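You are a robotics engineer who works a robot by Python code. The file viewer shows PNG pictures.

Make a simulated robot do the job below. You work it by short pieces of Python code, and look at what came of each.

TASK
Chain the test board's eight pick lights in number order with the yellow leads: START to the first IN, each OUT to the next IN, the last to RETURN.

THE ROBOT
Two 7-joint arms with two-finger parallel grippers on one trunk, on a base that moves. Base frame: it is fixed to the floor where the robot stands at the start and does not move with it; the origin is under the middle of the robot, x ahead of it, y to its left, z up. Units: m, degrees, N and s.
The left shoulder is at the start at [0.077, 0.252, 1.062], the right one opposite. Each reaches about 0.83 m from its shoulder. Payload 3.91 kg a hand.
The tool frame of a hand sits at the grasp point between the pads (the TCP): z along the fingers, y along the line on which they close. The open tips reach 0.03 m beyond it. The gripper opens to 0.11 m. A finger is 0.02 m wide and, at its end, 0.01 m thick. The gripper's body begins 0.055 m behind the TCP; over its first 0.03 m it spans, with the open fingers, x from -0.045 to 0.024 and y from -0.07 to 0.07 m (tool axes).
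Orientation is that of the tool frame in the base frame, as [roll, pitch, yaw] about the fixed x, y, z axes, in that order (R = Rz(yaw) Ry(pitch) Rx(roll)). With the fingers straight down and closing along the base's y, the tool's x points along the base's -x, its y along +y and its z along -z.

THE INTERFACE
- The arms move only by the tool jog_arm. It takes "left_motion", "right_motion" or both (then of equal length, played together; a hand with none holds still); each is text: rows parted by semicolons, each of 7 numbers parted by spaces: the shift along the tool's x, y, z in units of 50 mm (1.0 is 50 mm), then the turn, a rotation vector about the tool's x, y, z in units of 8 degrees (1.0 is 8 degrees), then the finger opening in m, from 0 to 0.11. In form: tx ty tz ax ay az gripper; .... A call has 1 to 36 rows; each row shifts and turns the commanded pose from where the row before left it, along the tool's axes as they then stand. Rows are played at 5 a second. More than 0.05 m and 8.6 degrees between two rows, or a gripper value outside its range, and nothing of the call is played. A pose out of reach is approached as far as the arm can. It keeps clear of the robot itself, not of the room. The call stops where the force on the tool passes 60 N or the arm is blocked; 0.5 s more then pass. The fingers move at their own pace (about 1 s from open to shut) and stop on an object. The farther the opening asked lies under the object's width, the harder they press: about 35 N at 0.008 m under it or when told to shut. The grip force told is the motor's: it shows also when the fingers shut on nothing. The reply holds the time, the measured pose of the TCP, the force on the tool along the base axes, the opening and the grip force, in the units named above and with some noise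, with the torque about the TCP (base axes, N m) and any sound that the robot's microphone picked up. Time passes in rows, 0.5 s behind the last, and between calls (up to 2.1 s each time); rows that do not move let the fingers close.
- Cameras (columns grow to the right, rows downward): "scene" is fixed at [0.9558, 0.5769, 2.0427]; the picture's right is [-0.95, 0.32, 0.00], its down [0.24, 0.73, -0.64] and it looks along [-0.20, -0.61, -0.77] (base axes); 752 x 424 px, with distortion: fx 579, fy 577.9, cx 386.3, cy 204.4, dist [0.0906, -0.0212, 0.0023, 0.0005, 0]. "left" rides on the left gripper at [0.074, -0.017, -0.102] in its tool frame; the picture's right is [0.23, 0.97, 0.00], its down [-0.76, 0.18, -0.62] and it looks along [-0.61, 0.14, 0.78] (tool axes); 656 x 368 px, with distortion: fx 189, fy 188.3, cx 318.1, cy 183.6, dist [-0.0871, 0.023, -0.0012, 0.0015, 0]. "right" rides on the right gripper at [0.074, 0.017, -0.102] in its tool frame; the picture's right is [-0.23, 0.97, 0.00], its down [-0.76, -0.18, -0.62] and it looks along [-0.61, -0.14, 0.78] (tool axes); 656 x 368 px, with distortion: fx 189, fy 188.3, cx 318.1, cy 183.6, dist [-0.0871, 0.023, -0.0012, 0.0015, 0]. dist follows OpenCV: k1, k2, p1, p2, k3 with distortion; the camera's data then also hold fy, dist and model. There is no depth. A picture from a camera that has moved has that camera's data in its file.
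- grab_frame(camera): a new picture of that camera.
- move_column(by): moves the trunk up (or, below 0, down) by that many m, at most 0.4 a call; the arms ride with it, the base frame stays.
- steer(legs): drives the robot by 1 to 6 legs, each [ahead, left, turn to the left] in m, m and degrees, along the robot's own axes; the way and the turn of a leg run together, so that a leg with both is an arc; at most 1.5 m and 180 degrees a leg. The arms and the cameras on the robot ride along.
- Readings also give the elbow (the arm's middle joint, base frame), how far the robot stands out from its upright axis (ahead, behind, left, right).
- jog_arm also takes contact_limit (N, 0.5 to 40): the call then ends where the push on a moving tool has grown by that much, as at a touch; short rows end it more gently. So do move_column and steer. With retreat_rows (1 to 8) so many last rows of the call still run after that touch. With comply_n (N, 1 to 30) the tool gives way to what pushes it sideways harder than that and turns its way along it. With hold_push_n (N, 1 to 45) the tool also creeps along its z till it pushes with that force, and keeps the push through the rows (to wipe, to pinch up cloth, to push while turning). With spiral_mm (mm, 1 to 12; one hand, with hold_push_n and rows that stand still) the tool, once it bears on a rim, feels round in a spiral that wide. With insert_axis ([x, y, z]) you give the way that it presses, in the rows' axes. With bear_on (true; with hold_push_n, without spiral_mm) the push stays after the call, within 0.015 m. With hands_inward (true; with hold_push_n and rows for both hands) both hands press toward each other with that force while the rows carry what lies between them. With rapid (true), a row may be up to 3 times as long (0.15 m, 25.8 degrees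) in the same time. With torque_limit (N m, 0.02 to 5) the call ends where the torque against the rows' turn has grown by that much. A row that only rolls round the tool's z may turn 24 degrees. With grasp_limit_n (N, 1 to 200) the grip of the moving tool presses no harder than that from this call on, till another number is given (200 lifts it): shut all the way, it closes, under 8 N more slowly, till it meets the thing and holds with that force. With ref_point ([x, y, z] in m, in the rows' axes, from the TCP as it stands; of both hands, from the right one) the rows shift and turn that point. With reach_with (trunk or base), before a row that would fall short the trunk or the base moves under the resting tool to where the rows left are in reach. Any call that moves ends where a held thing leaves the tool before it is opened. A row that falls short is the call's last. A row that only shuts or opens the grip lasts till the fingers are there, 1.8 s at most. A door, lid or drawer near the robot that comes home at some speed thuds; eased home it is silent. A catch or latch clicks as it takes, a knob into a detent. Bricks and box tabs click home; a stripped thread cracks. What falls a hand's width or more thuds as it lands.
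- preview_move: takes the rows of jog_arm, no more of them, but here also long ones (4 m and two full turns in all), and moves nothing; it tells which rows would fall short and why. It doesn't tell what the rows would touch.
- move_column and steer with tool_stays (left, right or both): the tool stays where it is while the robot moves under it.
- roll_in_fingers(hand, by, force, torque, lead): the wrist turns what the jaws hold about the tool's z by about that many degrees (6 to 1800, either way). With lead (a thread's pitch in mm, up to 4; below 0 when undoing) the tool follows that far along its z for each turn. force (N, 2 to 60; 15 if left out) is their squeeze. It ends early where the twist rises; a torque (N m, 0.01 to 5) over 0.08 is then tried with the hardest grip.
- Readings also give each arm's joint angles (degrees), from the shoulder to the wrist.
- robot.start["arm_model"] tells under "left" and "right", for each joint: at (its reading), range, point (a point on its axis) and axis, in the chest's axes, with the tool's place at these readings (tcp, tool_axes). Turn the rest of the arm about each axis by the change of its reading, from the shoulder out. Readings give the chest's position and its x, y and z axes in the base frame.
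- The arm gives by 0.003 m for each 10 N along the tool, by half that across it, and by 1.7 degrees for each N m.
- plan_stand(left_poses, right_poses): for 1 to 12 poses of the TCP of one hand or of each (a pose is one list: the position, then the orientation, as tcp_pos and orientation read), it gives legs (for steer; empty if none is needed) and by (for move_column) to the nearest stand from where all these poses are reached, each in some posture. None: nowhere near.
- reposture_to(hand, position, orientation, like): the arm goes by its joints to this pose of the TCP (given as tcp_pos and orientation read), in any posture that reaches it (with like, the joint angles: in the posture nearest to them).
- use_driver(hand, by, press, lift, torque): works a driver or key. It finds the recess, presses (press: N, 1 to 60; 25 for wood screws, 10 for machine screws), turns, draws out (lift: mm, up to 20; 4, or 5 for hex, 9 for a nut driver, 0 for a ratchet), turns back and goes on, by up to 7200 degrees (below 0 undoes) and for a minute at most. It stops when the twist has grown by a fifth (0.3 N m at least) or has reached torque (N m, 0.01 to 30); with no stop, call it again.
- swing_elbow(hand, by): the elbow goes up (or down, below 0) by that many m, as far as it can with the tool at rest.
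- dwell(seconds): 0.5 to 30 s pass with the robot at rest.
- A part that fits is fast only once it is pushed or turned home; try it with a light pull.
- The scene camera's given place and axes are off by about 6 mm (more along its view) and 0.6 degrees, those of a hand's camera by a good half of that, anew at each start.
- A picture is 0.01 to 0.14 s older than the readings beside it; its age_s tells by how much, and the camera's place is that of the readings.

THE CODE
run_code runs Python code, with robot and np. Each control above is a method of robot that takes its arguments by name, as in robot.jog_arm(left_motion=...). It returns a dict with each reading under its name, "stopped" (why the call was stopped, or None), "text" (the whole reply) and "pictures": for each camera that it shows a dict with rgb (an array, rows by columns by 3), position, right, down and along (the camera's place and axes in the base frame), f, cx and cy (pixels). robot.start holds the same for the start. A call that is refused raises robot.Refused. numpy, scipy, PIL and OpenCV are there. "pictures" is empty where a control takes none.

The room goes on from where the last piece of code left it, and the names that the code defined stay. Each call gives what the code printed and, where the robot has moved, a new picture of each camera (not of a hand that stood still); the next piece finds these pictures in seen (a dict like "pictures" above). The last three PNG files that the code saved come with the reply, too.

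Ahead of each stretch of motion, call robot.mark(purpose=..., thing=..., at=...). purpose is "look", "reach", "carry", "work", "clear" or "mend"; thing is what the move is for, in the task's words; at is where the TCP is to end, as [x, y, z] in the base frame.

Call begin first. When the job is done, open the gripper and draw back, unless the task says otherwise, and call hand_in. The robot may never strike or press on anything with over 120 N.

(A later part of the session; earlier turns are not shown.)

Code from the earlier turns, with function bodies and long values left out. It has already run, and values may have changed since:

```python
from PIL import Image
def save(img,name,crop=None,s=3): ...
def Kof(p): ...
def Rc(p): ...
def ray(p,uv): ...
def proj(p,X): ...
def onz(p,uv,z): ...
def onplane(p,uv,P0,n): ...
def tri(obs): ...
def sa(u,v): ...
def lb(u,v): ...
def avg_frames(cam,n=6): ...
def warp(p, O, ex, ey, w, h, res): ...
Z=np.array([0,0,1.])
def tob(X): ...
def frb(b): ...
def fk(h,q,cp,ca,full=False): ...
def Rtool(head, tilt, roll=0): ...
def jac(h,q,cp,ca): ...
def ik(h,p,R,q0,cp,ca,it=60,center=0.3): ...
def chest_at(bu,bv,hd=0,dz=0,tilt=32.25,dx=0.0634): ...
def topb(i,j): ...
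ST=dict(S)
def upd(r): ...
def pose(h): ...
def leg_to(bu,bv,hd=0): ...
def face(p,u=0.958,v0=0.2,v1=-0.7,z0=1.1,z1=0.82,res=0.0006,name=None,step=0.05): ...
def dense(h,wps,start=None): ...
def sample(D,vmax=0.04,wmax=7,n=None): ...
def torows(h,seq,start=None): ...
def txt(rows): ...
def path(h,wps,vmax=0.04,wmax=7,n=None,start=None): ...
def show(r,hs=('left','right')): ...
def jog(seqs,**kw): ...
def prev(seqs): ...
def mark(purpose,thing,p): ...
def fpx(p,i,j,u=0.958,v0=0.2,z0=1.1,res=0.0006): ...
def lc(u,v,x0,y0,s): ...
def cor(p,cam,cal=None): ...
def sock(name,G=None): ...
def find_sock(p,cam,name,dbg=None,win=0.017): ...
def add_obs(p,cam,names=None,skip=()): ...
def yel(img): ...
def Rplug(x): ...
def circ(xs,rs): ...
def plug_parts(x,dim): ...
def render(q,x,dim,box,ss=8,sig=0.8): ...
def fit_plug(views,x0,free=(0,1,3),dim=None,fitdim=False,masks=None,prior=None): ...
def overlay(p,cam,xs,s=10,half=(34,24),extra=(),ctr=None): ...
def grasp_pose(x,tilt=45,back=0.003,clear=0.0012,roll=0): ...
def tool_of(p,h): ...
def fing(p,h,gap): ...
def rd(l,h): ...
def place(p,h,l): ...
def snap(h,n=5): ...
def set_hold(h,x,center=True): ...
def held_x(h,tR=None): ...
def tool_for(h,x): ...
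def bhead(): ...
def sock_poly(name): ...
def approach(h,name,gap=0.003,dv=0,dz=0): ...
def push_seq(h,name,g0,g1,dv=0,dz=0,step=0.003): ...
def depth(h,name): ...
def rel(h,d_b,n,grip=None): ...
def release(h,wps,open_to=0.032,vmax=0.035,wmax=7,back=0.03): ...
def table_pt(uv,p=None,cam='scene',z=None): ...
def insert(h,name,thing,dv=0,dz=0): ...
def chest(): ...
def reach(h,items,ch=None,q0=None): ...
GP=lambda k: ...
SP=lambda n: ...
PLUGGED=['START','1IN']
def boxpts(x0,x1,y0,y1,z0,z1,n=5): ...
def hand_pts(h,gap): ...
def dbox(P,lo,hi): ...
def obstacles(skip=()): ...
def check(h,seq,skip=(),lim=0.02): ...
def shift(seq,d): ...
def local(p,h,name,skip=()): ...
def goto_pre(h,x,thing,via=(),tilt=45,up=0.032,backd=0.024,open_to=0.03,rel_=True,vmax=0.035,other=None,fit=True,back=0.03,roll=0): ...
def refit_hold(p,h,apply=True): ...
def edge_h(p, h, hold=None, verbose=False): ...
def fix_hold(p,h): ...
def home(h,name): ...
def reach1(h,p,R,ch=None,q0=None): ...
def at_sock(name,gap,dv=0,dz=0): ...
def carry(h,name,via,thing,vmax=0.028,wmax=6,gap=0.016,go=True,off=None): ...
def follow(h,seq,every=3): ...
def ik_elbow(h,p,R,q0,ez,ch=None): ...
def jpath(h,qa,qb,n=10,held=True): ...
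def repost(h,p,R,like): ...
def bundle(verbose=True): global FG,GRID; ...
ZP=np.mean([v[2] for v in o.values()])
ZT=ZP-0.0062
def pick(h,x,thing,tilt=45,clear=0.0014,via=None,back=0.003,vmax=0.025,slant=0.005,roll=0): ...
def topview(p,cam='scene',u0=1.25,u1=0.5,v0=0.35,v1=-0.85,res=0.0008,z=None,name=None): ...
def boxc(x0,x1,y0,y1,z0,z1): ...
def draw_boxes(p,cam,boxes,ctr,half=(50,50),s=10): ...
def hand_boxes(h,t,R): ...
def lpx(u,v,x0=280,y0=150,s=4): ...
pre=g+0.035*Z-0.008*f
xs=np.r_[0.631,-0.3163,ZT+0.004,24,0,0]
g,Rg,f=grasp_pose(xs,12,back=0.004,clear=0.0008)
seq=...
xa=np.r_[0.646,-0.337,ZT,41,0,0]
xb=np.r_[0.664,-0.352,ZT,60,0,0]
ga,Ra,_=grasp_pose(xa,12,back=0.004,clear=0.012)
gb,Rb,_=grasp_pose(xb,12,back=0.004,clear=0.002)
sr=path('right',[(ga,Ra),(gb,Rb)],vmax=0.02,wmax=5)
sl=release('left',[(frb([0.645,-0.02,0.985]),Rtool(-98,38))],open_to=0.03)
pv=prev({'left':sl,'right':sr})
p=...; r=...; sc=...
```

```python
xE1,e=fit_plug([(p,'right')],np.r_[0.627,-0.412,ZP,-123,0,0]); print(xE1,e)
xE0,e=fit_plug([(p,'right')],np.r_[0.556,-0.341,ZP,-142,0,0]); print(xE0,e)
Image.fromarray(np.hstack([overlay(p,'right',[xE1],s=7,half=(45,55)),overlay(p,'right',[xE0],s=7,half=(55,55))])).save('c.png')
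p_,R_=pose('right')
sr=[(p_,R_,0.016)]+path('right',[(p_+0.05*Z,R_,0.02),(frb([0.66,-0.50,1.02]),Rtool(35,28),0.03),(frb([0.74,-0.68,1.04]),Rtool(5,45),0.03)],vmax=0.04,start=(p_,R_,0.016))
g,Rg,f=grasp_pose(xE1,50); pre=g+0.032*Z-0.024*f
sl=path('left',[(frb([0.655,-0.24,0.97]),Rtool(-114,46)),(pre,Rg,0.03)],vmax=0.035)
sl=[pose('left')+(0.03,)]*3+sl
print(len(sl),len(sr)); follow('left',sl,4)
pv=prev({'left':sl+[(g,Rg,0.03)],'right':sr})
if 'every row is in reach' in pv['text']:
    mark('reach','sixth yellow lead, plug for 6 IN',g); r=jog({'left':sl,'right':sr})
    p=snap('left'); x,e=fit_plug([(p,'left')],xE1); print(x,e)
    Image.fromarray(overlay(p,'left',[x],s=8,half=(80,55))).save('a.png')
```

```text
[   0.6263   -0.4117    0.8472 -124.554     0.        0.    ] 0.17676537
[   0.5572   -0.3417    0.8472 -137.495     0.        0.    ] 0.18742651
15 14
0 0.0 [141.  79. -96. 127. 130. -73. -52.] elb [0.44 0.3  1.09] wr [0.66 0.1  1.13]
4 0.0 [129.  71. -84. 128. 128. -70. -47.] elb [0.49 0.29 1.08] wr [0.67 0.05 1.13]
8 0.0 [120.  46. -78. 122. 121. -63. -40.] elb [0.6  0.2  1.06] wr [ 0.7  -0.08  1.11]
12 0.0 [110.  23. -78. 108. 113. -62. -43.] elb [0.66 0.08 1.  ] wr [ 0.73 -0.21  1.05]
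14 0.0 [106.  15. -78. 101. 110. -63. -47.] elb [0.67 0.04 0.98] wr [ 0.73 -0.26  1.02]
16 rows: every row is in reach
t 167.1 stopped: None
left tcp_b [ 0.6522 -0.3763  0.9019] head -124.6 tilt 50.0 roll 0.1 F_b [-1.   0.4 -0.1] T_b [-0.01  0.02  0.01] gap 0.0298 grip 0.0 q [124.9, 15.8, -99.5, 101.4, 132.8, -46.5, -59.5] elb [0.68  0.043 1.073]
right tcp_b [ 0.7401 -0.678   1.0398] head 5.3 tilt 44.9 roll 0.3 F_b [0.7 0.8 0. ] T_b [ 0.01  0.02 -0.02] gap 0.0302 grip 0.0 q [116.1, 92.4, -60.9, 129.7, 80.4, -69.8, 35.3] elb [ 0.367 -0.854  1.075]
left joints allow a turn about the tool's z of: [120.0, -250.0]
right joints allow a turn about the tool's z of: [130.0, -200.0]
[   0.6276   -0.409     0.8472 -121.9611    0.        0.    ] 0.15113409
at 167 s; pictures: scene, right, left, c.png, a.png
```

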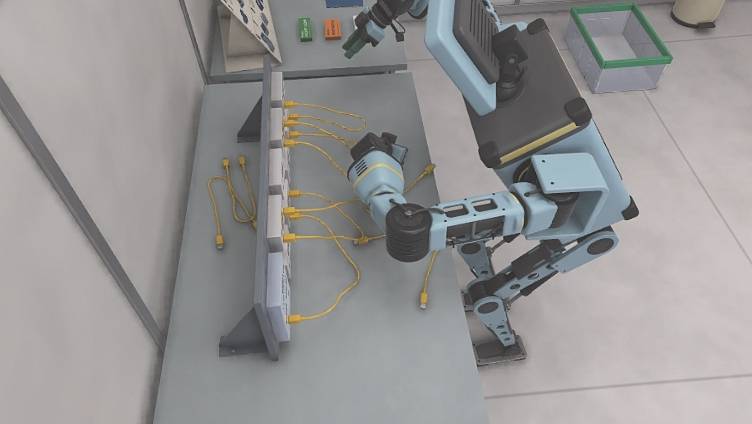

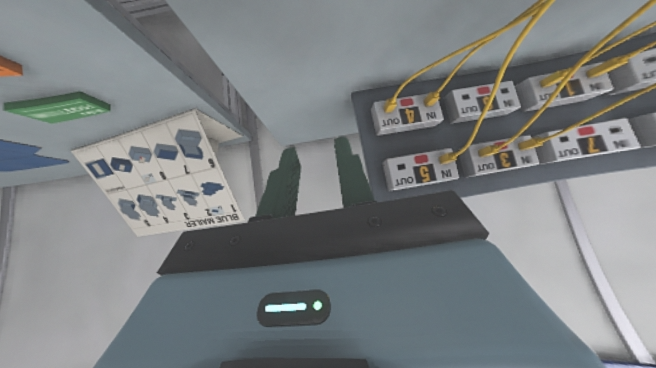

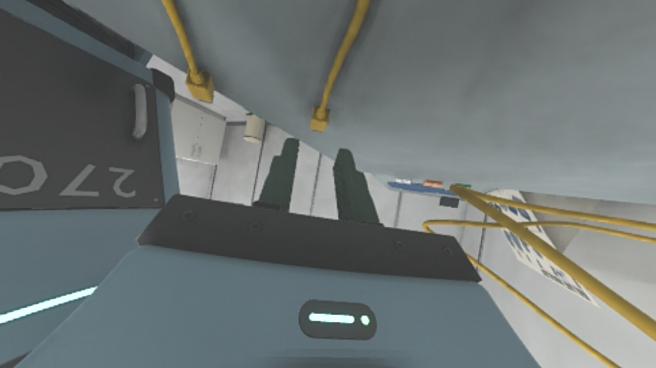

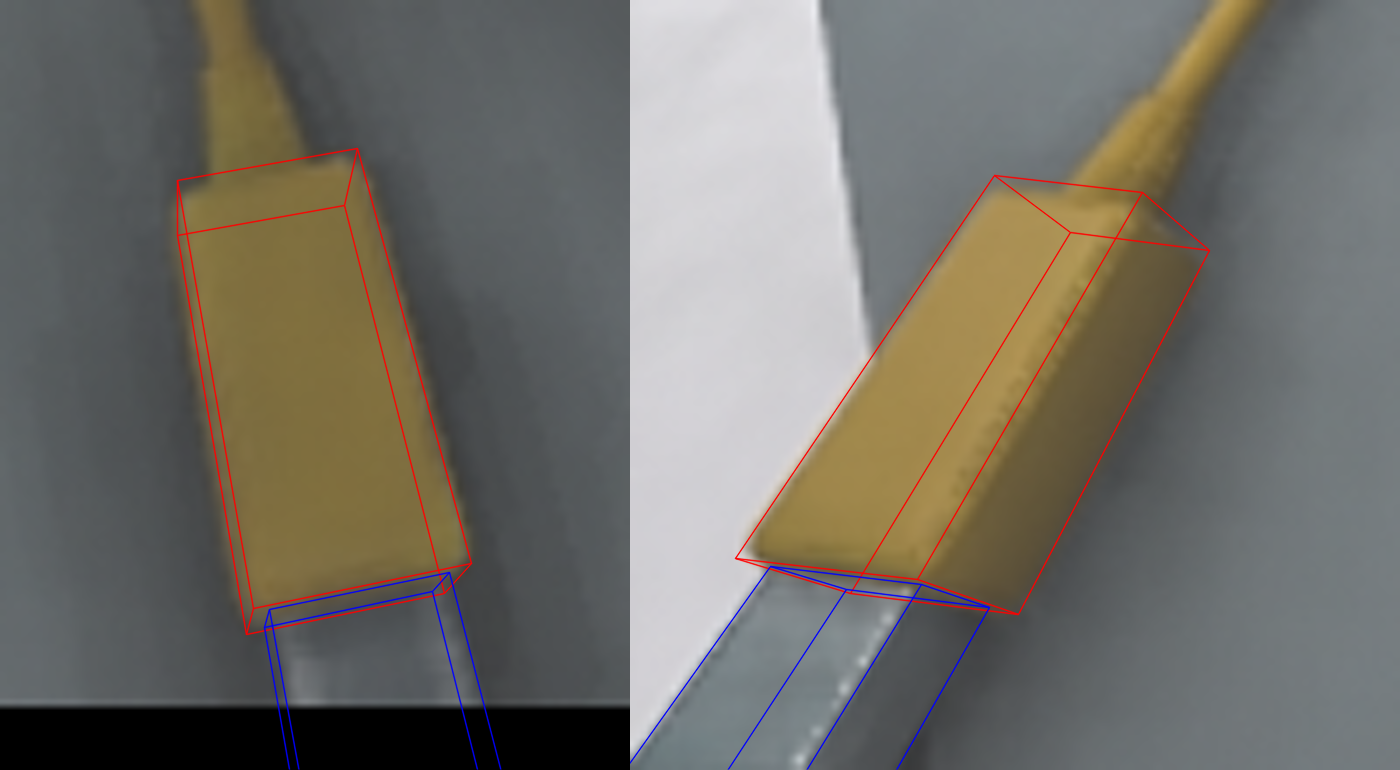

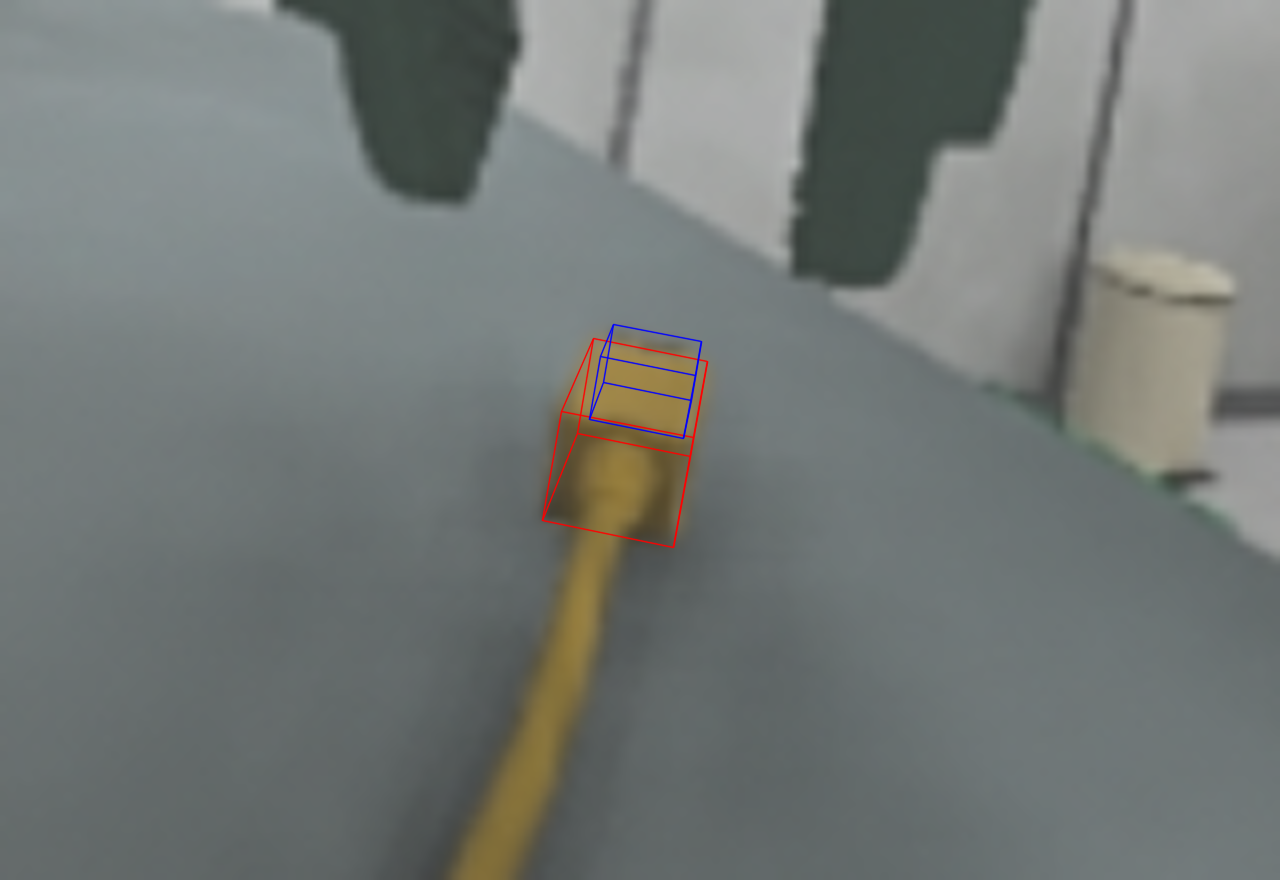

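```python
x=np.r_[0.6273,-0.4095,ZP,-122.5,0,0]
if pick('left',x,'sixth yellow lead, plug for 6 IN',tilt=50,slant=0.008,back=0.001):
    p=carry('left','6IN',[[0.637,-0.396,0.866,-114],[0.69,-0.335,0.88,-60],[0.76,-0.312,0.882,-15],[0.84,-0.313,0.888,-1]],'sixth yellow lead, plug to 6 IN',gap=0.02)
    if p: dv,dz=local(p,'left','6IN'); print(edge_h(p,'left')*1000)
sc=snap('scene'); save(sc['rgb'],'b.png',(270,85,450,245),6)
```

```text
t 168.8 stopped: None
left tcp_b [ 0.635  -0.394   0.8695] head -122.5 tilt 50.0 roll 0.1 F_b [0.4 0.2 0.4] T_b [-0.   -0.03  0.01] gap 0.0138 grip 34.9 q [123.1, 12.8, -103.6, 102.3, 129.1, -39.3, -56.6] elb [0.682 0.026 1.063]
left joints allow a turn about the tool's z of: [130.0, -250.0]
hold [0.0057 0.     0.0277] FLAT
close: {('finger', 'table'): (0.0103, 0)}
24 rows: every row is in reach
t 174.6 stopped: None
left tcp_b [ 0.8787 -0.3144  0.9215] head -0.6 tilt 49.9 roll 0.2 F_b [0.8 0.8 0.3] T_b [-0.03  0.01 -0.03] gap 0.0138 grip 34.5 q [114.6, 6.4, -84.1, 92.9, 32.9, -90.0, 82.6] elb [ 0.684 -0.01   1.018]
left joints allow a turn about the tool's z of: [280.0, -130.0]
held [ 0.8962 -0.3145  0.8993 -0.5702  0.0996  0.1932]
[('5OUT', [-1.0, -0.3]), ('6OUT', [-0.2, -0.4]), ('8OUT', [1.1, -0.1])] -> [ 0.04 -0.39]
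[-0.1 -1.1]
at 176 s; pictures: scene, left, a.png, b.png
```

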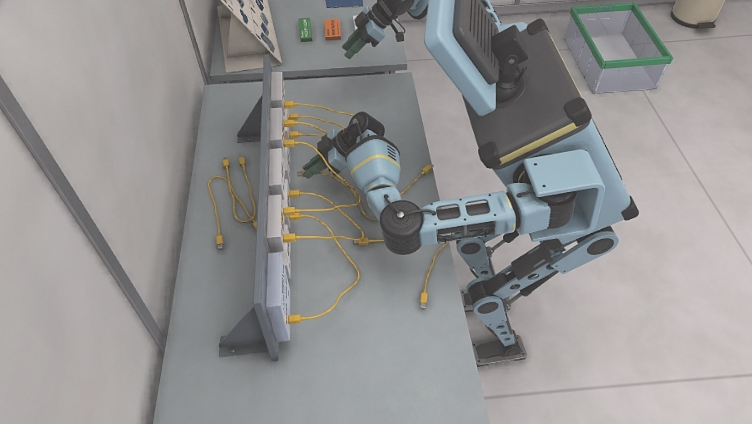

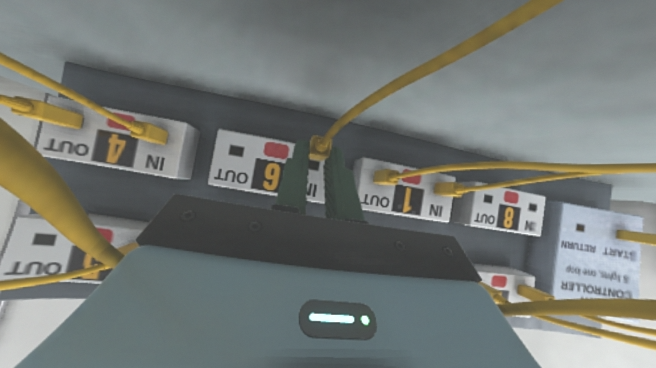

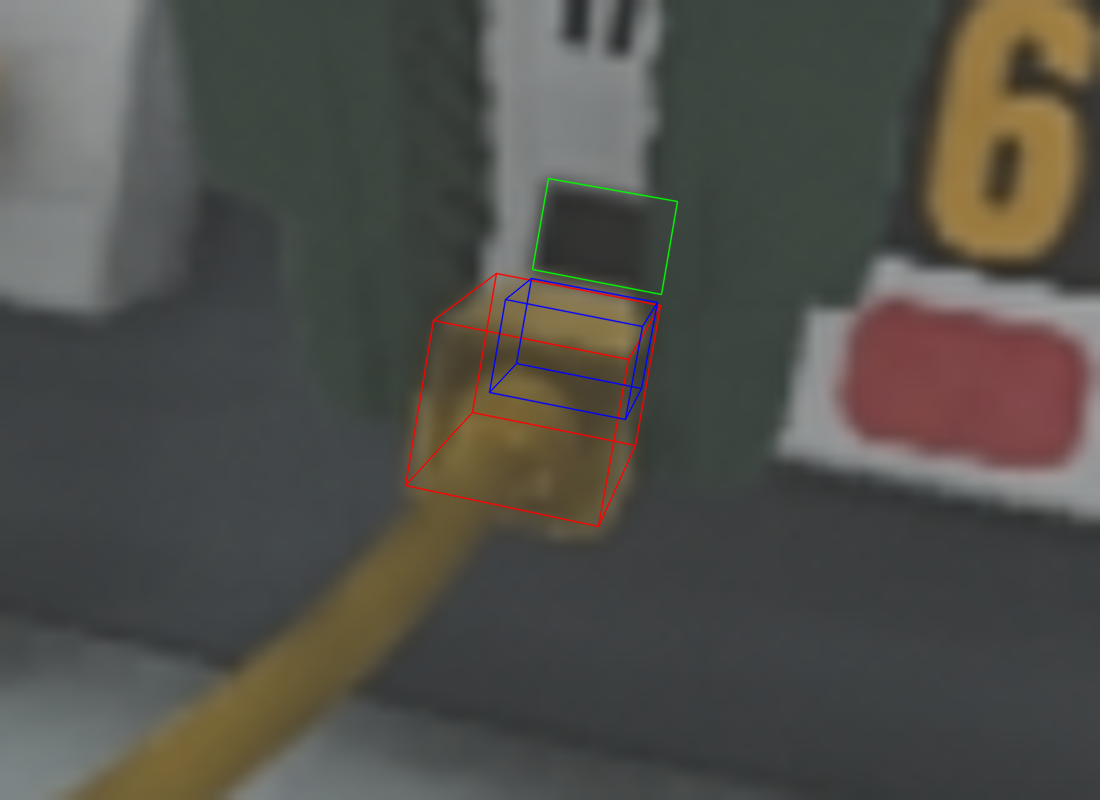

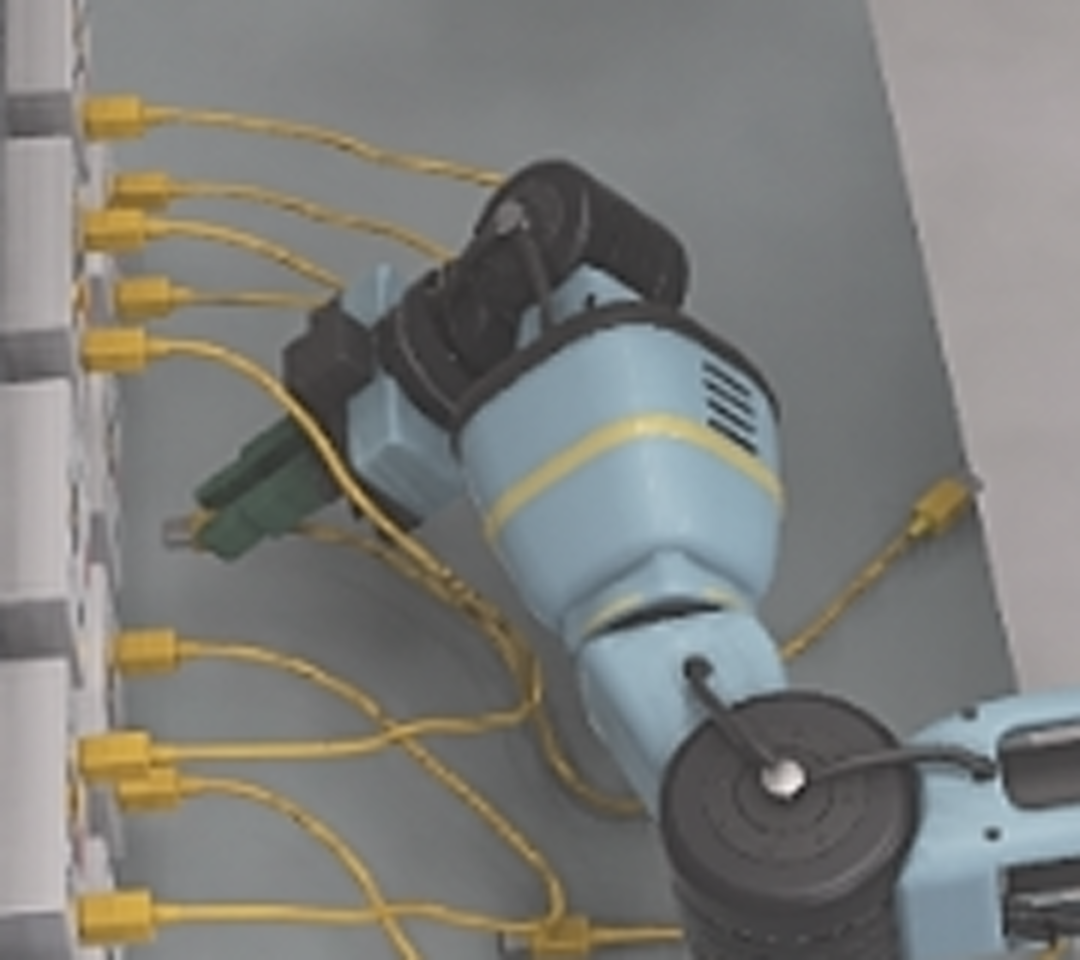

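```python
if fix_hold(p,'left'):
    ok=insert('left','6IN','sixth yellow lead, plug into 6 IN',dv,dz); print(ok)
    if ok: PLUGGED.append('6IN')
sc=snap('scene'); save(sc['rgb'],'b.png',(270,85,450,245),6)
xE0,e=fit_plug([(sc,'scene')],np.r_[table_pt((427,170)),-135,0,0]); print(xE0,e)
```

```text
edges mm [-0.1 -1.1]
t 177.4 stopped: None
left tcp_b [ 0.903  -0.3126  0.9276] head -0.5 tilt 49.9 roll 0.2 F_b [-4.2  2.1  0.8] T_b [ 0.01 -0.07  0.13] gap 0.0138 grip 35.1 q [115.4, 5.7, -83.8, 87.7, 33.8, -86.6, 80.0] elb [ 0.683 -0.015  1.028]
left joints allow a turn about the tool's z of: [280.0, -140.0]
nose tip from socket (in, left, up) mm [ 3.5  0.2 -0.9] angles [-0.5  0.1  0.2]
nose tip from socket (in, left, up) mm [ 3.5  0.2 -0.9] angles [-0.5  0.1  0.2]
t 178.6 stopped: None
left tcp_b [ 0.9128 -0.3133  0.9291] head -0.3 tilt 49.4 roll 0.0 F_b [-18.9   4.7   0.4] T_b [0.12 0.25 0.15] gap 0.0138 grip 35.1 q [115.3, 5.1, -83.3, 84.8, 34.3, -85.1, 78.5] elb [ 0.679 -0.02   1.025]
left joints allow a turn about the tool's z of: [280.0, -140.0]
heard: snap
nose tip from socket (in, left, up) mm [13.1 -0.4  0.2] angles [-0.3  0.6  0. ]
t 179.2 stopped: None
left tcp_b [ 0.913  -0.3143  0.9283] head -0.3 tilt 50.4 roll -0.1 F_b [3.5 0.1 1.3] T_b [ 0.04 -0.13  0.03] gap 0.0138 grip 35.6 q [115.0, 5.6, -83.3, 86.4, 33.0, -85.5, 79.3] elb [ 0.682 -0.016  1.024]
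left joints allow a turn about the tool's z of: [280.0, -140.0]
nose tip from socket (in, left, up) mm [13.8 -1.4  0.2] angles [-0.3 -0.4 -0.1]
True
[   0.5669   -0.3409    0.8472 -144.962     0.        0.    ] 0.10331773
at 179 s; pictures: scene, left, b.png
```

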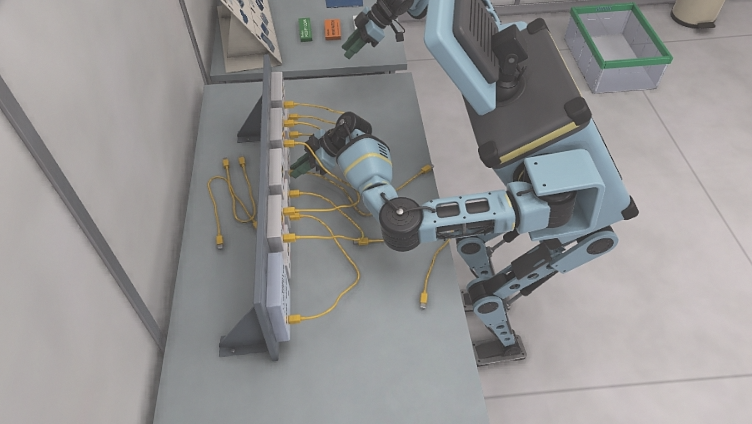

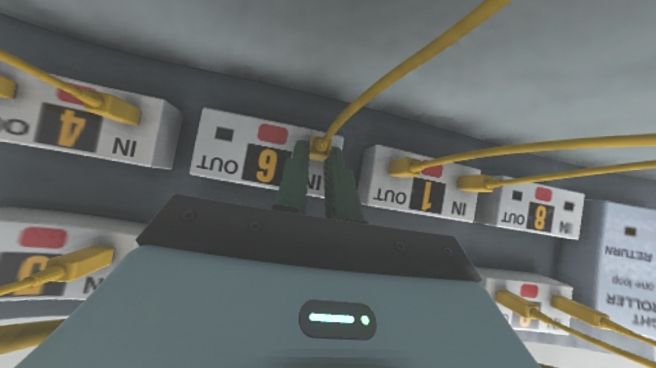

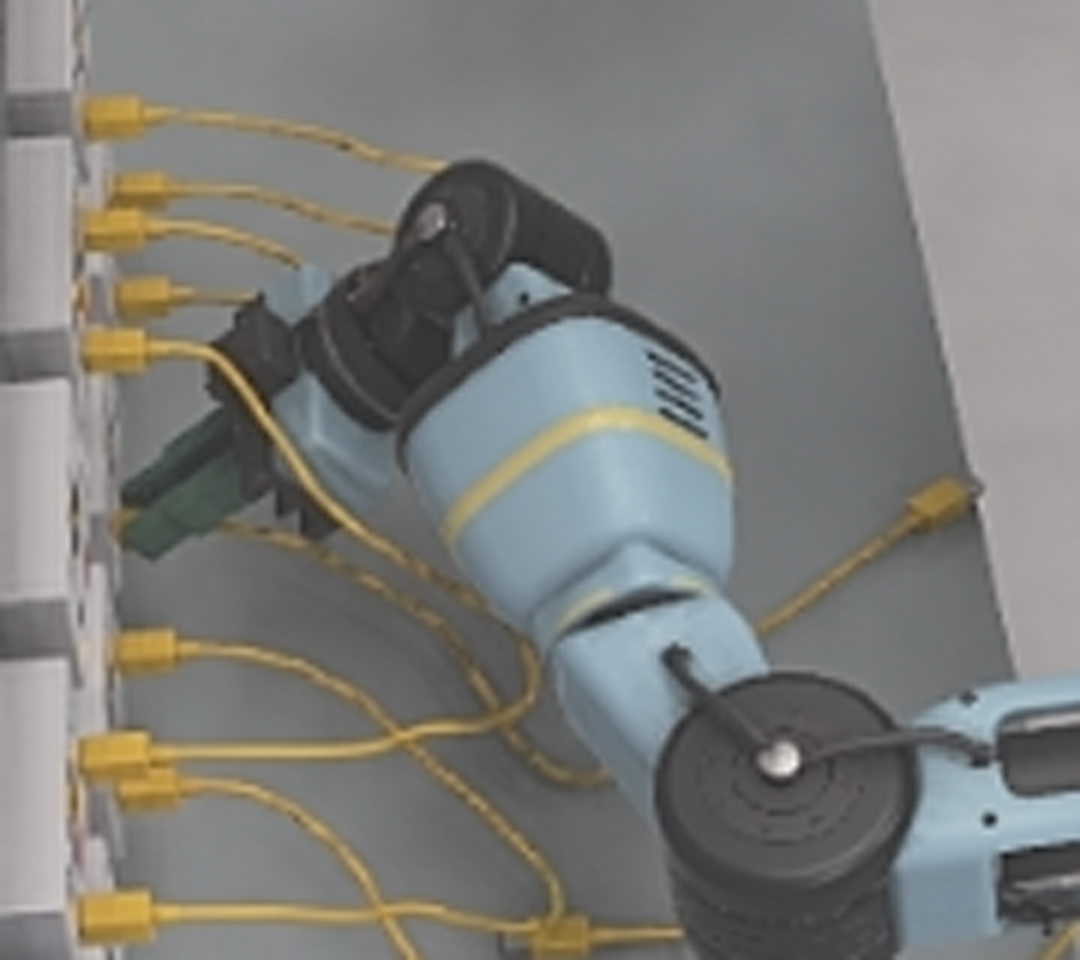

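```python
p,x=goto_pre('left',xE0,'sixth yellow lead, plug for 5 OUT',via=[(frb([0.80,-0.31,0.95]),Rtool(-3,50)),(frb([0.69,-0.315,0.965]),Rtool(-45,47)),(frb([0.63,-0.315,0.94]),Rtool(-115,45))],back=0.02)
```

```text
close: {('finger', 'mods'): (0.0161, 0), ('finger', '6IN'): (0.0059, 0), ('finger', 'table'): (0.0012, 25)}
27 rows: every row is in reach
t 185.6 stopped: None
left tcp_b [ 0.5964 -0.3146  0.904 ] head -145.3 tilt 45.6 roll -0.3 F_b [-0.7  0.1  0. ] T_b [0.   0.03 0.  ] gap 0.0295 grip 0.2 q [104.3, 18.3, -74.8, 109.0, 115.0, -79.1, -57.1] elb [0.663 0.059 0.966]
left joints allow a turn about the tool's z of: [120.0, -260.0]
fit [   0.5651   -0.3413    0.8472 -145.9348    0.        0.    ] 0.155 roll 5.8 0.153
at 186 s; pictures: scene, left, a.png
```

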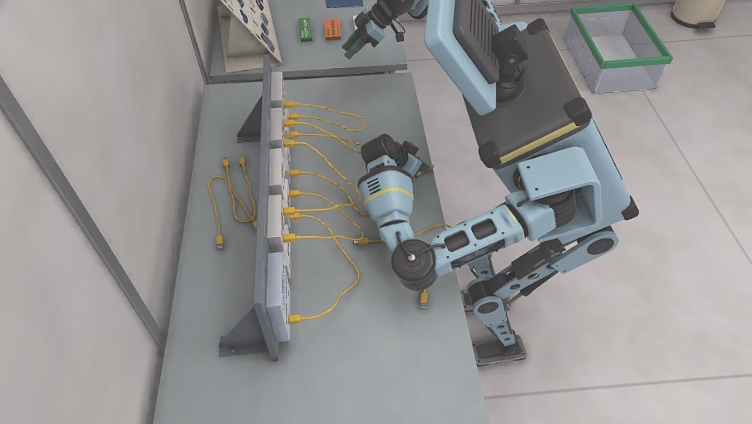

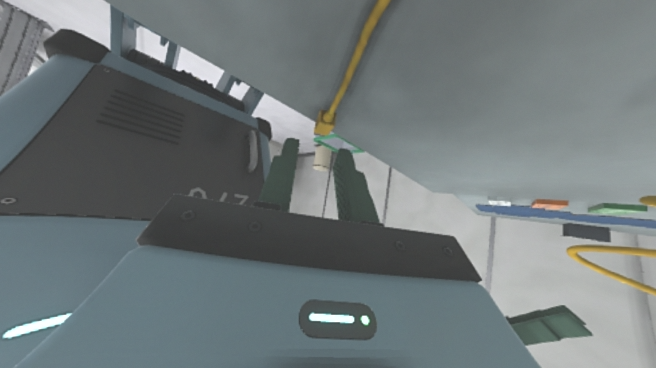

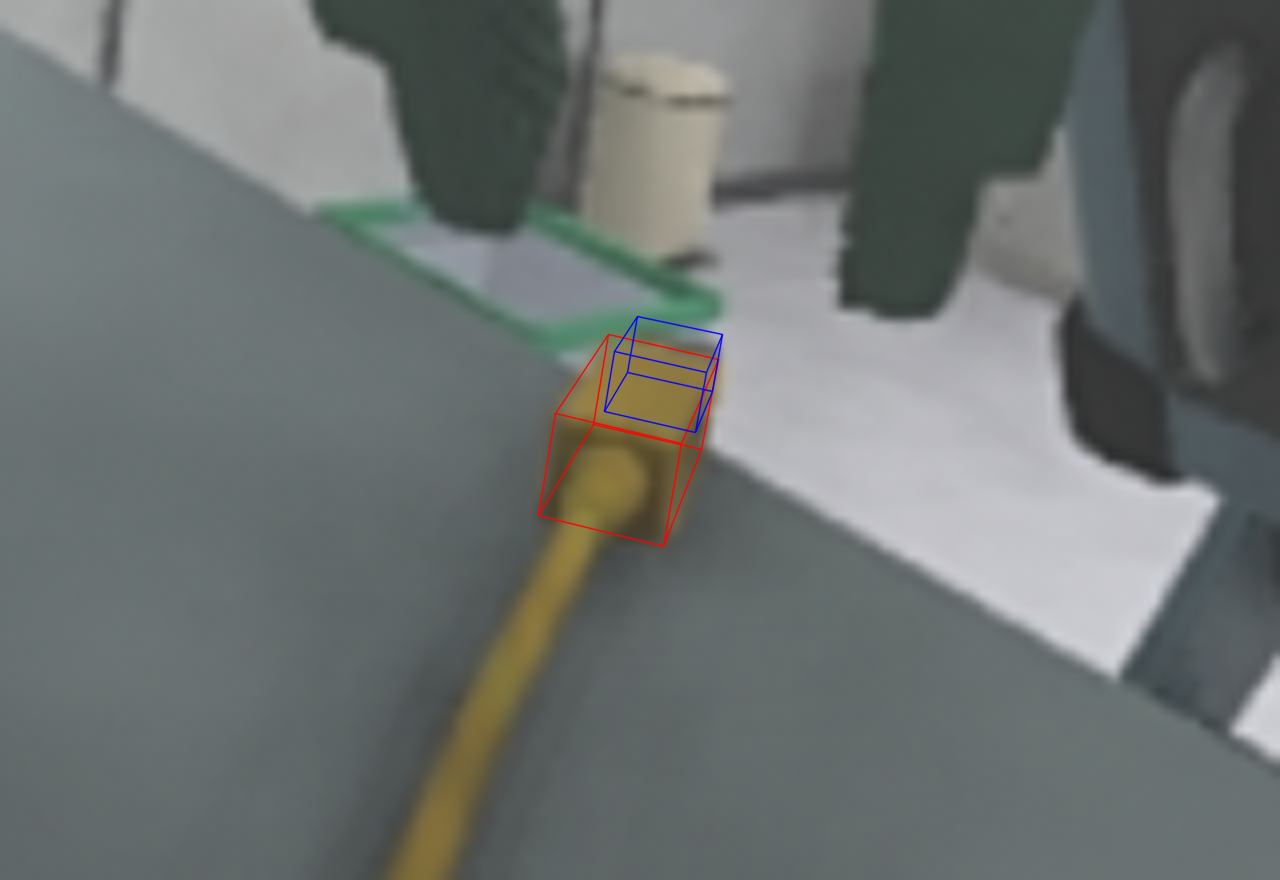

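```python
import inspect
ps=snap('scene',4); pl=snap('left',4)
save(ps['rgb'],'s.png',None,2)
save(pl['rgb'],'l.png',None,2)
print(x)
```

```text
[   0.5651   -0.3413    0.8472 -145.9348    0.        0.    ]
at 186 s; pictures: s.png, l.png
```

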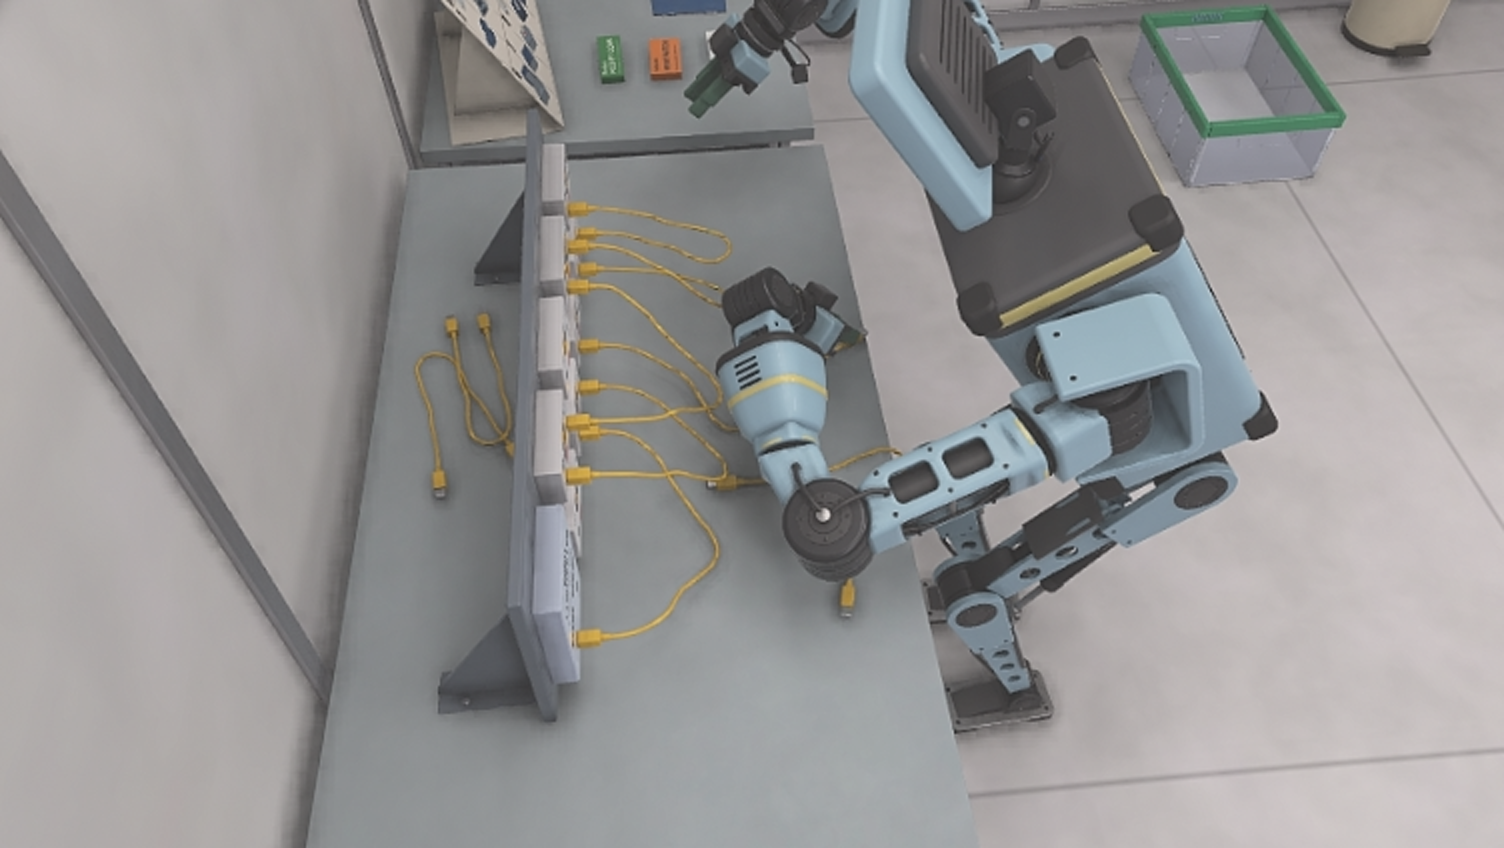

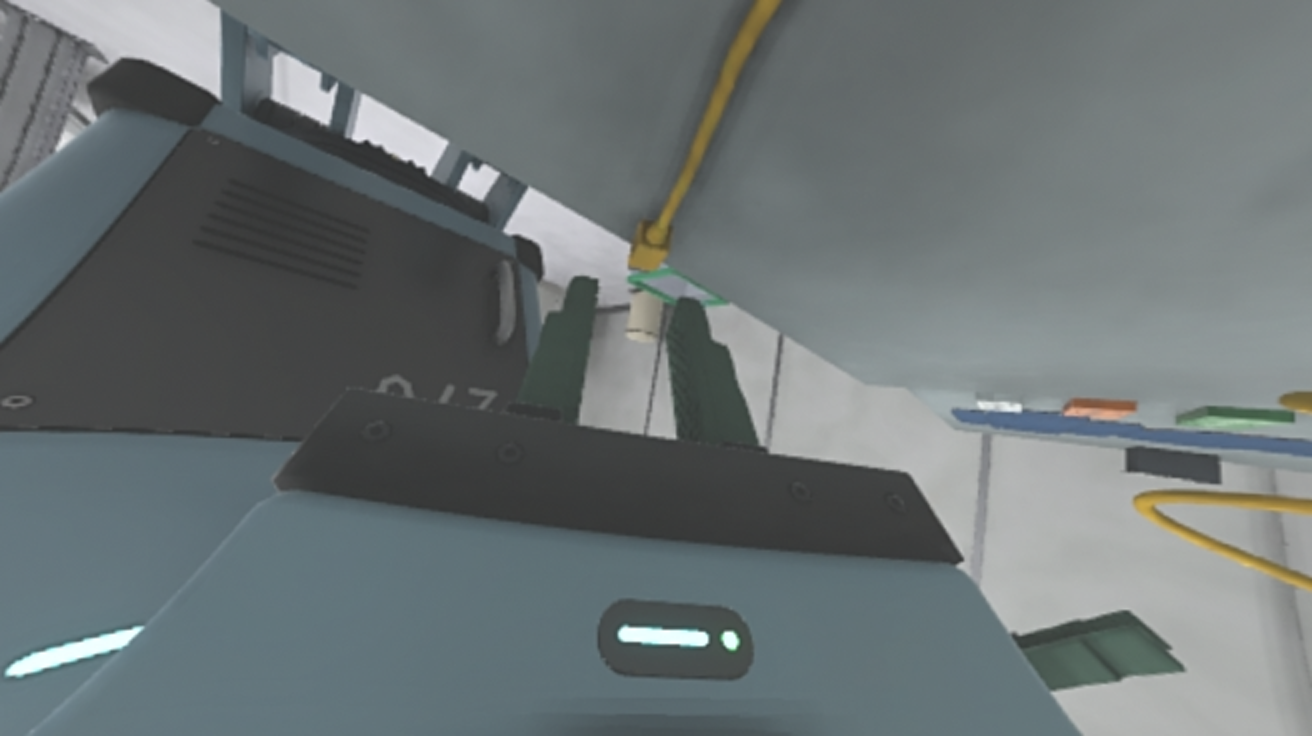

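```python
save(overlay(pl,'left',[x]),'o.png',None,1)
```

```text
at 186 s; pictures: o.png
```

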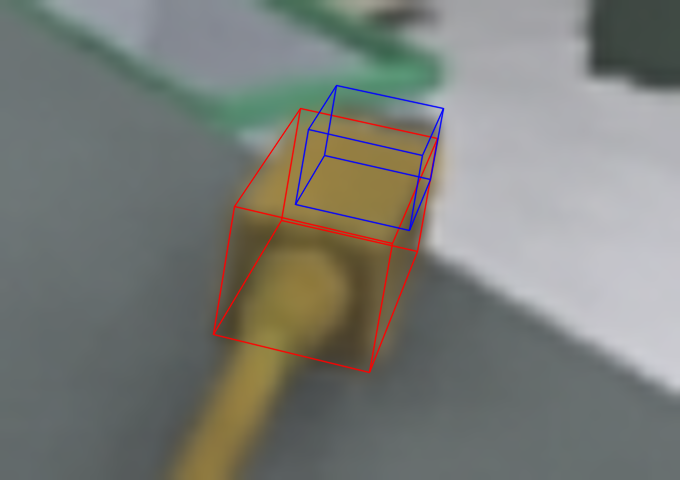

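```python
g,Rg,f=grasp_pose(x,45,back=0.003,clear=0.0014)
seq=path('left',[(g+0.014*Z-0.008*f,Rg),(g,Rg)],vmax=0.02)
pv=prev({'left':seq})
follow('left',seq,2)
if 'every row is in reach' in pv['text']:
    ok=pick('left',x,'yellow lead from light 6 IN: free plug',slant=0.008); print(ok)
    pl=snap('left'); save(overlay(pl,'left',[held_x('left')]),'o.png',None,1)
```

```text
4 rows: every row is in reach
0 0.0 [104.  18. -75. 109. 114. -79. -57.] elb [0.66 0.06 0.97] wr [ 0.71 -0.24  1.03]
2 0.0 [102.  16. -77. 109. 111. -77. -57.] elb [0.66 0.05 0.95] wr [ 0.69 -0.26  1.01]
3 0.0 [101.  16. -78. 109. 110. -77. -57.] elb [0.66 0.05 0.95] wr [ 0.69 -0.26  1.  ]
t 187.3 stopped: None
left tcp_b [ 0.5794 -0.3312  0.8706] head -145.6 tilt 44.6 roll 0.1 F_b [-0.2 -0.5  0. ] T_b [ 0.04 -0.    0.01] gap 0.0141 grip 34.9 q [102.1, 16.2, -78.9, 109.6, 110.1, -75.4, -57.0] elb [0.662 0.046 0.957]
left joints allow a turn about the tool's z of: [120.0, -260.0]
hold [0.0045 0.     0.0287] FLAT
True
at 187 s; pictures: scene, left, o.png
```

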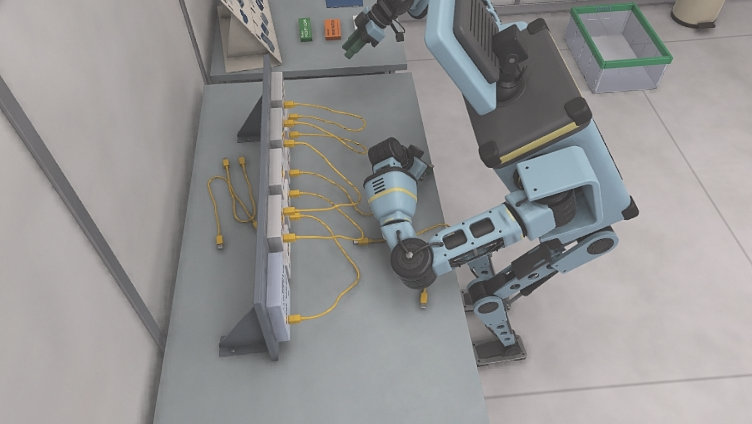

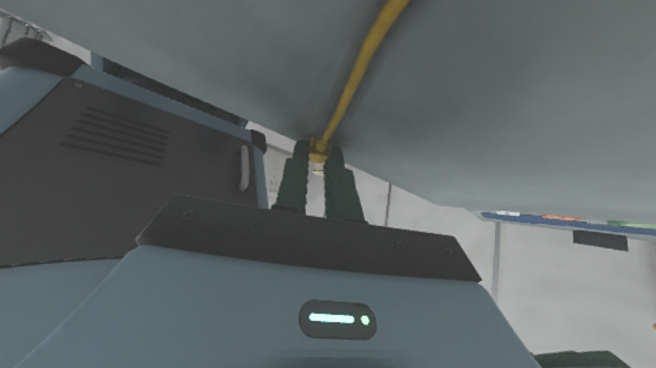

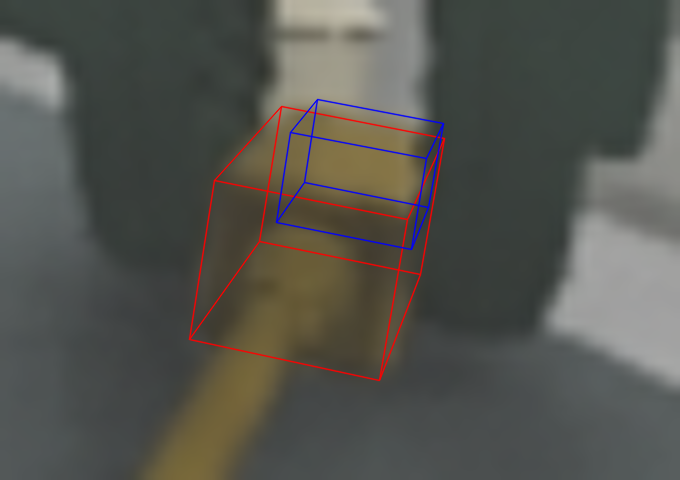

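```python
h='left'
via=[[0.575,-0.338,0.885,-143],[0.61,-0.335,0.96,-115],[0.68,-0.34,1.03,-65]]
seq=path(h,[tool_for(h,np.r_[w,0,0]) for w in via],vmax=0.028,wmax=6)
check(h,seq); pv=prev({h:seq}); follow(h,seq,3)
print(ST['robot x, y, heading'],tob(np.r_[ST['robot x, y, heading'][:2],0]))
```

```text
close: {('finger', 'table'): (0.0156, 0)}
16 rows: every row is in reach
0 0.0 [103.  17. -77. 110. 111. -76. -55.] elb [0.66 0.05 0.96] wr [ 0.69 -0.25  1.02]
3 0.0 [108.  21. -71. 115. 112. -72. -40.] elb [0.67 0.07 0.99] wr [ 0.69 -0.22  1.08]
6 0.0 [112.  24. -69. 120. 105. -67. -20.] elb [0.66 0.09 1.02] wr [ 0.67 -0.2   1.12]
9 0.0 [117.  26. -68. 124.  96. -64.   2.] elb [0.66 0.1  1.05] wr [ 0.65 -0.19  1.15]
12 0.0 [122.  26. -68. 126.  86. -66.  24.] elb [0.66 0.1  1.07] wr [ 0.63 -0.19  1.18]
15 0.0 [126.  23. -69. 126.  78. -71.  41.] elb [0.67 0.09 1.09] wr [ 0.62 -0.2   1.19]
[0.215, -0.3251, -12.0] [ 0.2788 -0.2723  0.    ]
at 187 s; pictures: scene
```

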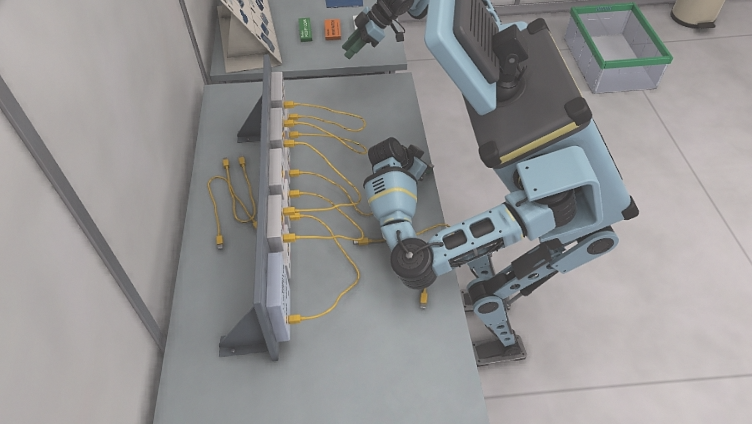

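```python
for bv in (-0.42,-0.45,-0.48):
    ch=chest_at(0.279,bv)
    print(bv)
    reach('left',[('5OUT',tool_for('left',at_sock('5OUT',0.016))),('5OUT in',tool_for('left',at_sock('5OUT',-0.014))),('D1',grasp_pose([0.765,-0.113,ZP,10],50)[:2])],ch=ch,q0=[126,23,-69,126,78,-71,41])
mark('carry','yellow lead from light 6 IN to light 5 OUT',seq[-1][0])
r=jog({h:seq})
ps=snap('scene',3); save(ps['rgb'],'s.png',(150,20,500,380),3)
```

```text
-0.42
left 5OUT err 0.0000 margin 16 [135.  -7. -85.  74.  57. -89.  80.] elbow [ 0.678 -0.239  1.134] wrist [ 0.747 -0.537  1.173]
left 5OUT in err 0.0000 margin 14 [133.  -9. -84.  66.  54. -86.  74.] elbow [ 0.677 -0.25   1.124] wrist [ 0.777 -0.537  1.173]
left D1 err 0.0026 margin 0 [ 92.  72. -75. 144.  24. -83.  85.] elbow [0.476 0.14  1.003] wrist [ 0.604 -0.141  0.991]
-0.45
left 5OUT err 0.0000 margin 21 [135.  -2. -86.  81.  57. -89.  81.] elbow [ 0.683 -0.238  1.135] wrist [ 0.747 -0.537  1.173]
left 5OUT in err 0.0000 margin 20 [133.  -3. -84.  73.  55. -87.  75.] elbow [ 0.684 -0.247  1.125] wrist [ 0.777 -0.537  1.173]
left D1 err 0.0000 margin 1 [ 90.  78. -72. 143.  25. -76.  83.] elbow [0.444 0.122 1.018] wrist [ 0.602 -0.142  0.991]
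-0.48
left 5OUT err 0.0000 margin 26 [135.   4. -86.  86.  58. -89.  81.] elbow [ 0.685 -0.237  1.136] wrist [ 0.747 -0.537  1.173]
left 5OUT in err 0.0000 margin 25 [133.   2. -84.  79.  55. -87.  75.] elbow [ 0.687 -0.246  1.124] wrist [ 0.777 -0.537  1.173]
left D1 err 0.0000 margin 2 [ 88.  84. -71. 142.  26. -69.  81.] elbow [0.416 0.1   1.035] wrist [ 0.602 -0.142  0.991]
t 190.8 stopped: None
left tcp_b [ 0.6732 -0.3259  1.054 ] head -65.1 tilt 45.2 roll -0.1 F_b [ 0.  -0.5  0.2] T_b [0.   0.   0.01] gap 0.0141 grip 34.4 q [131.9, 24.7, -73.9, 125.2, 80.1, -65.7, 42.1] elb [0.66  0.096 1.117]
left joints allow a turn about the tool's z of: [210.0, -130.0]
at 191 s; pictures: scene, left, s.png
```

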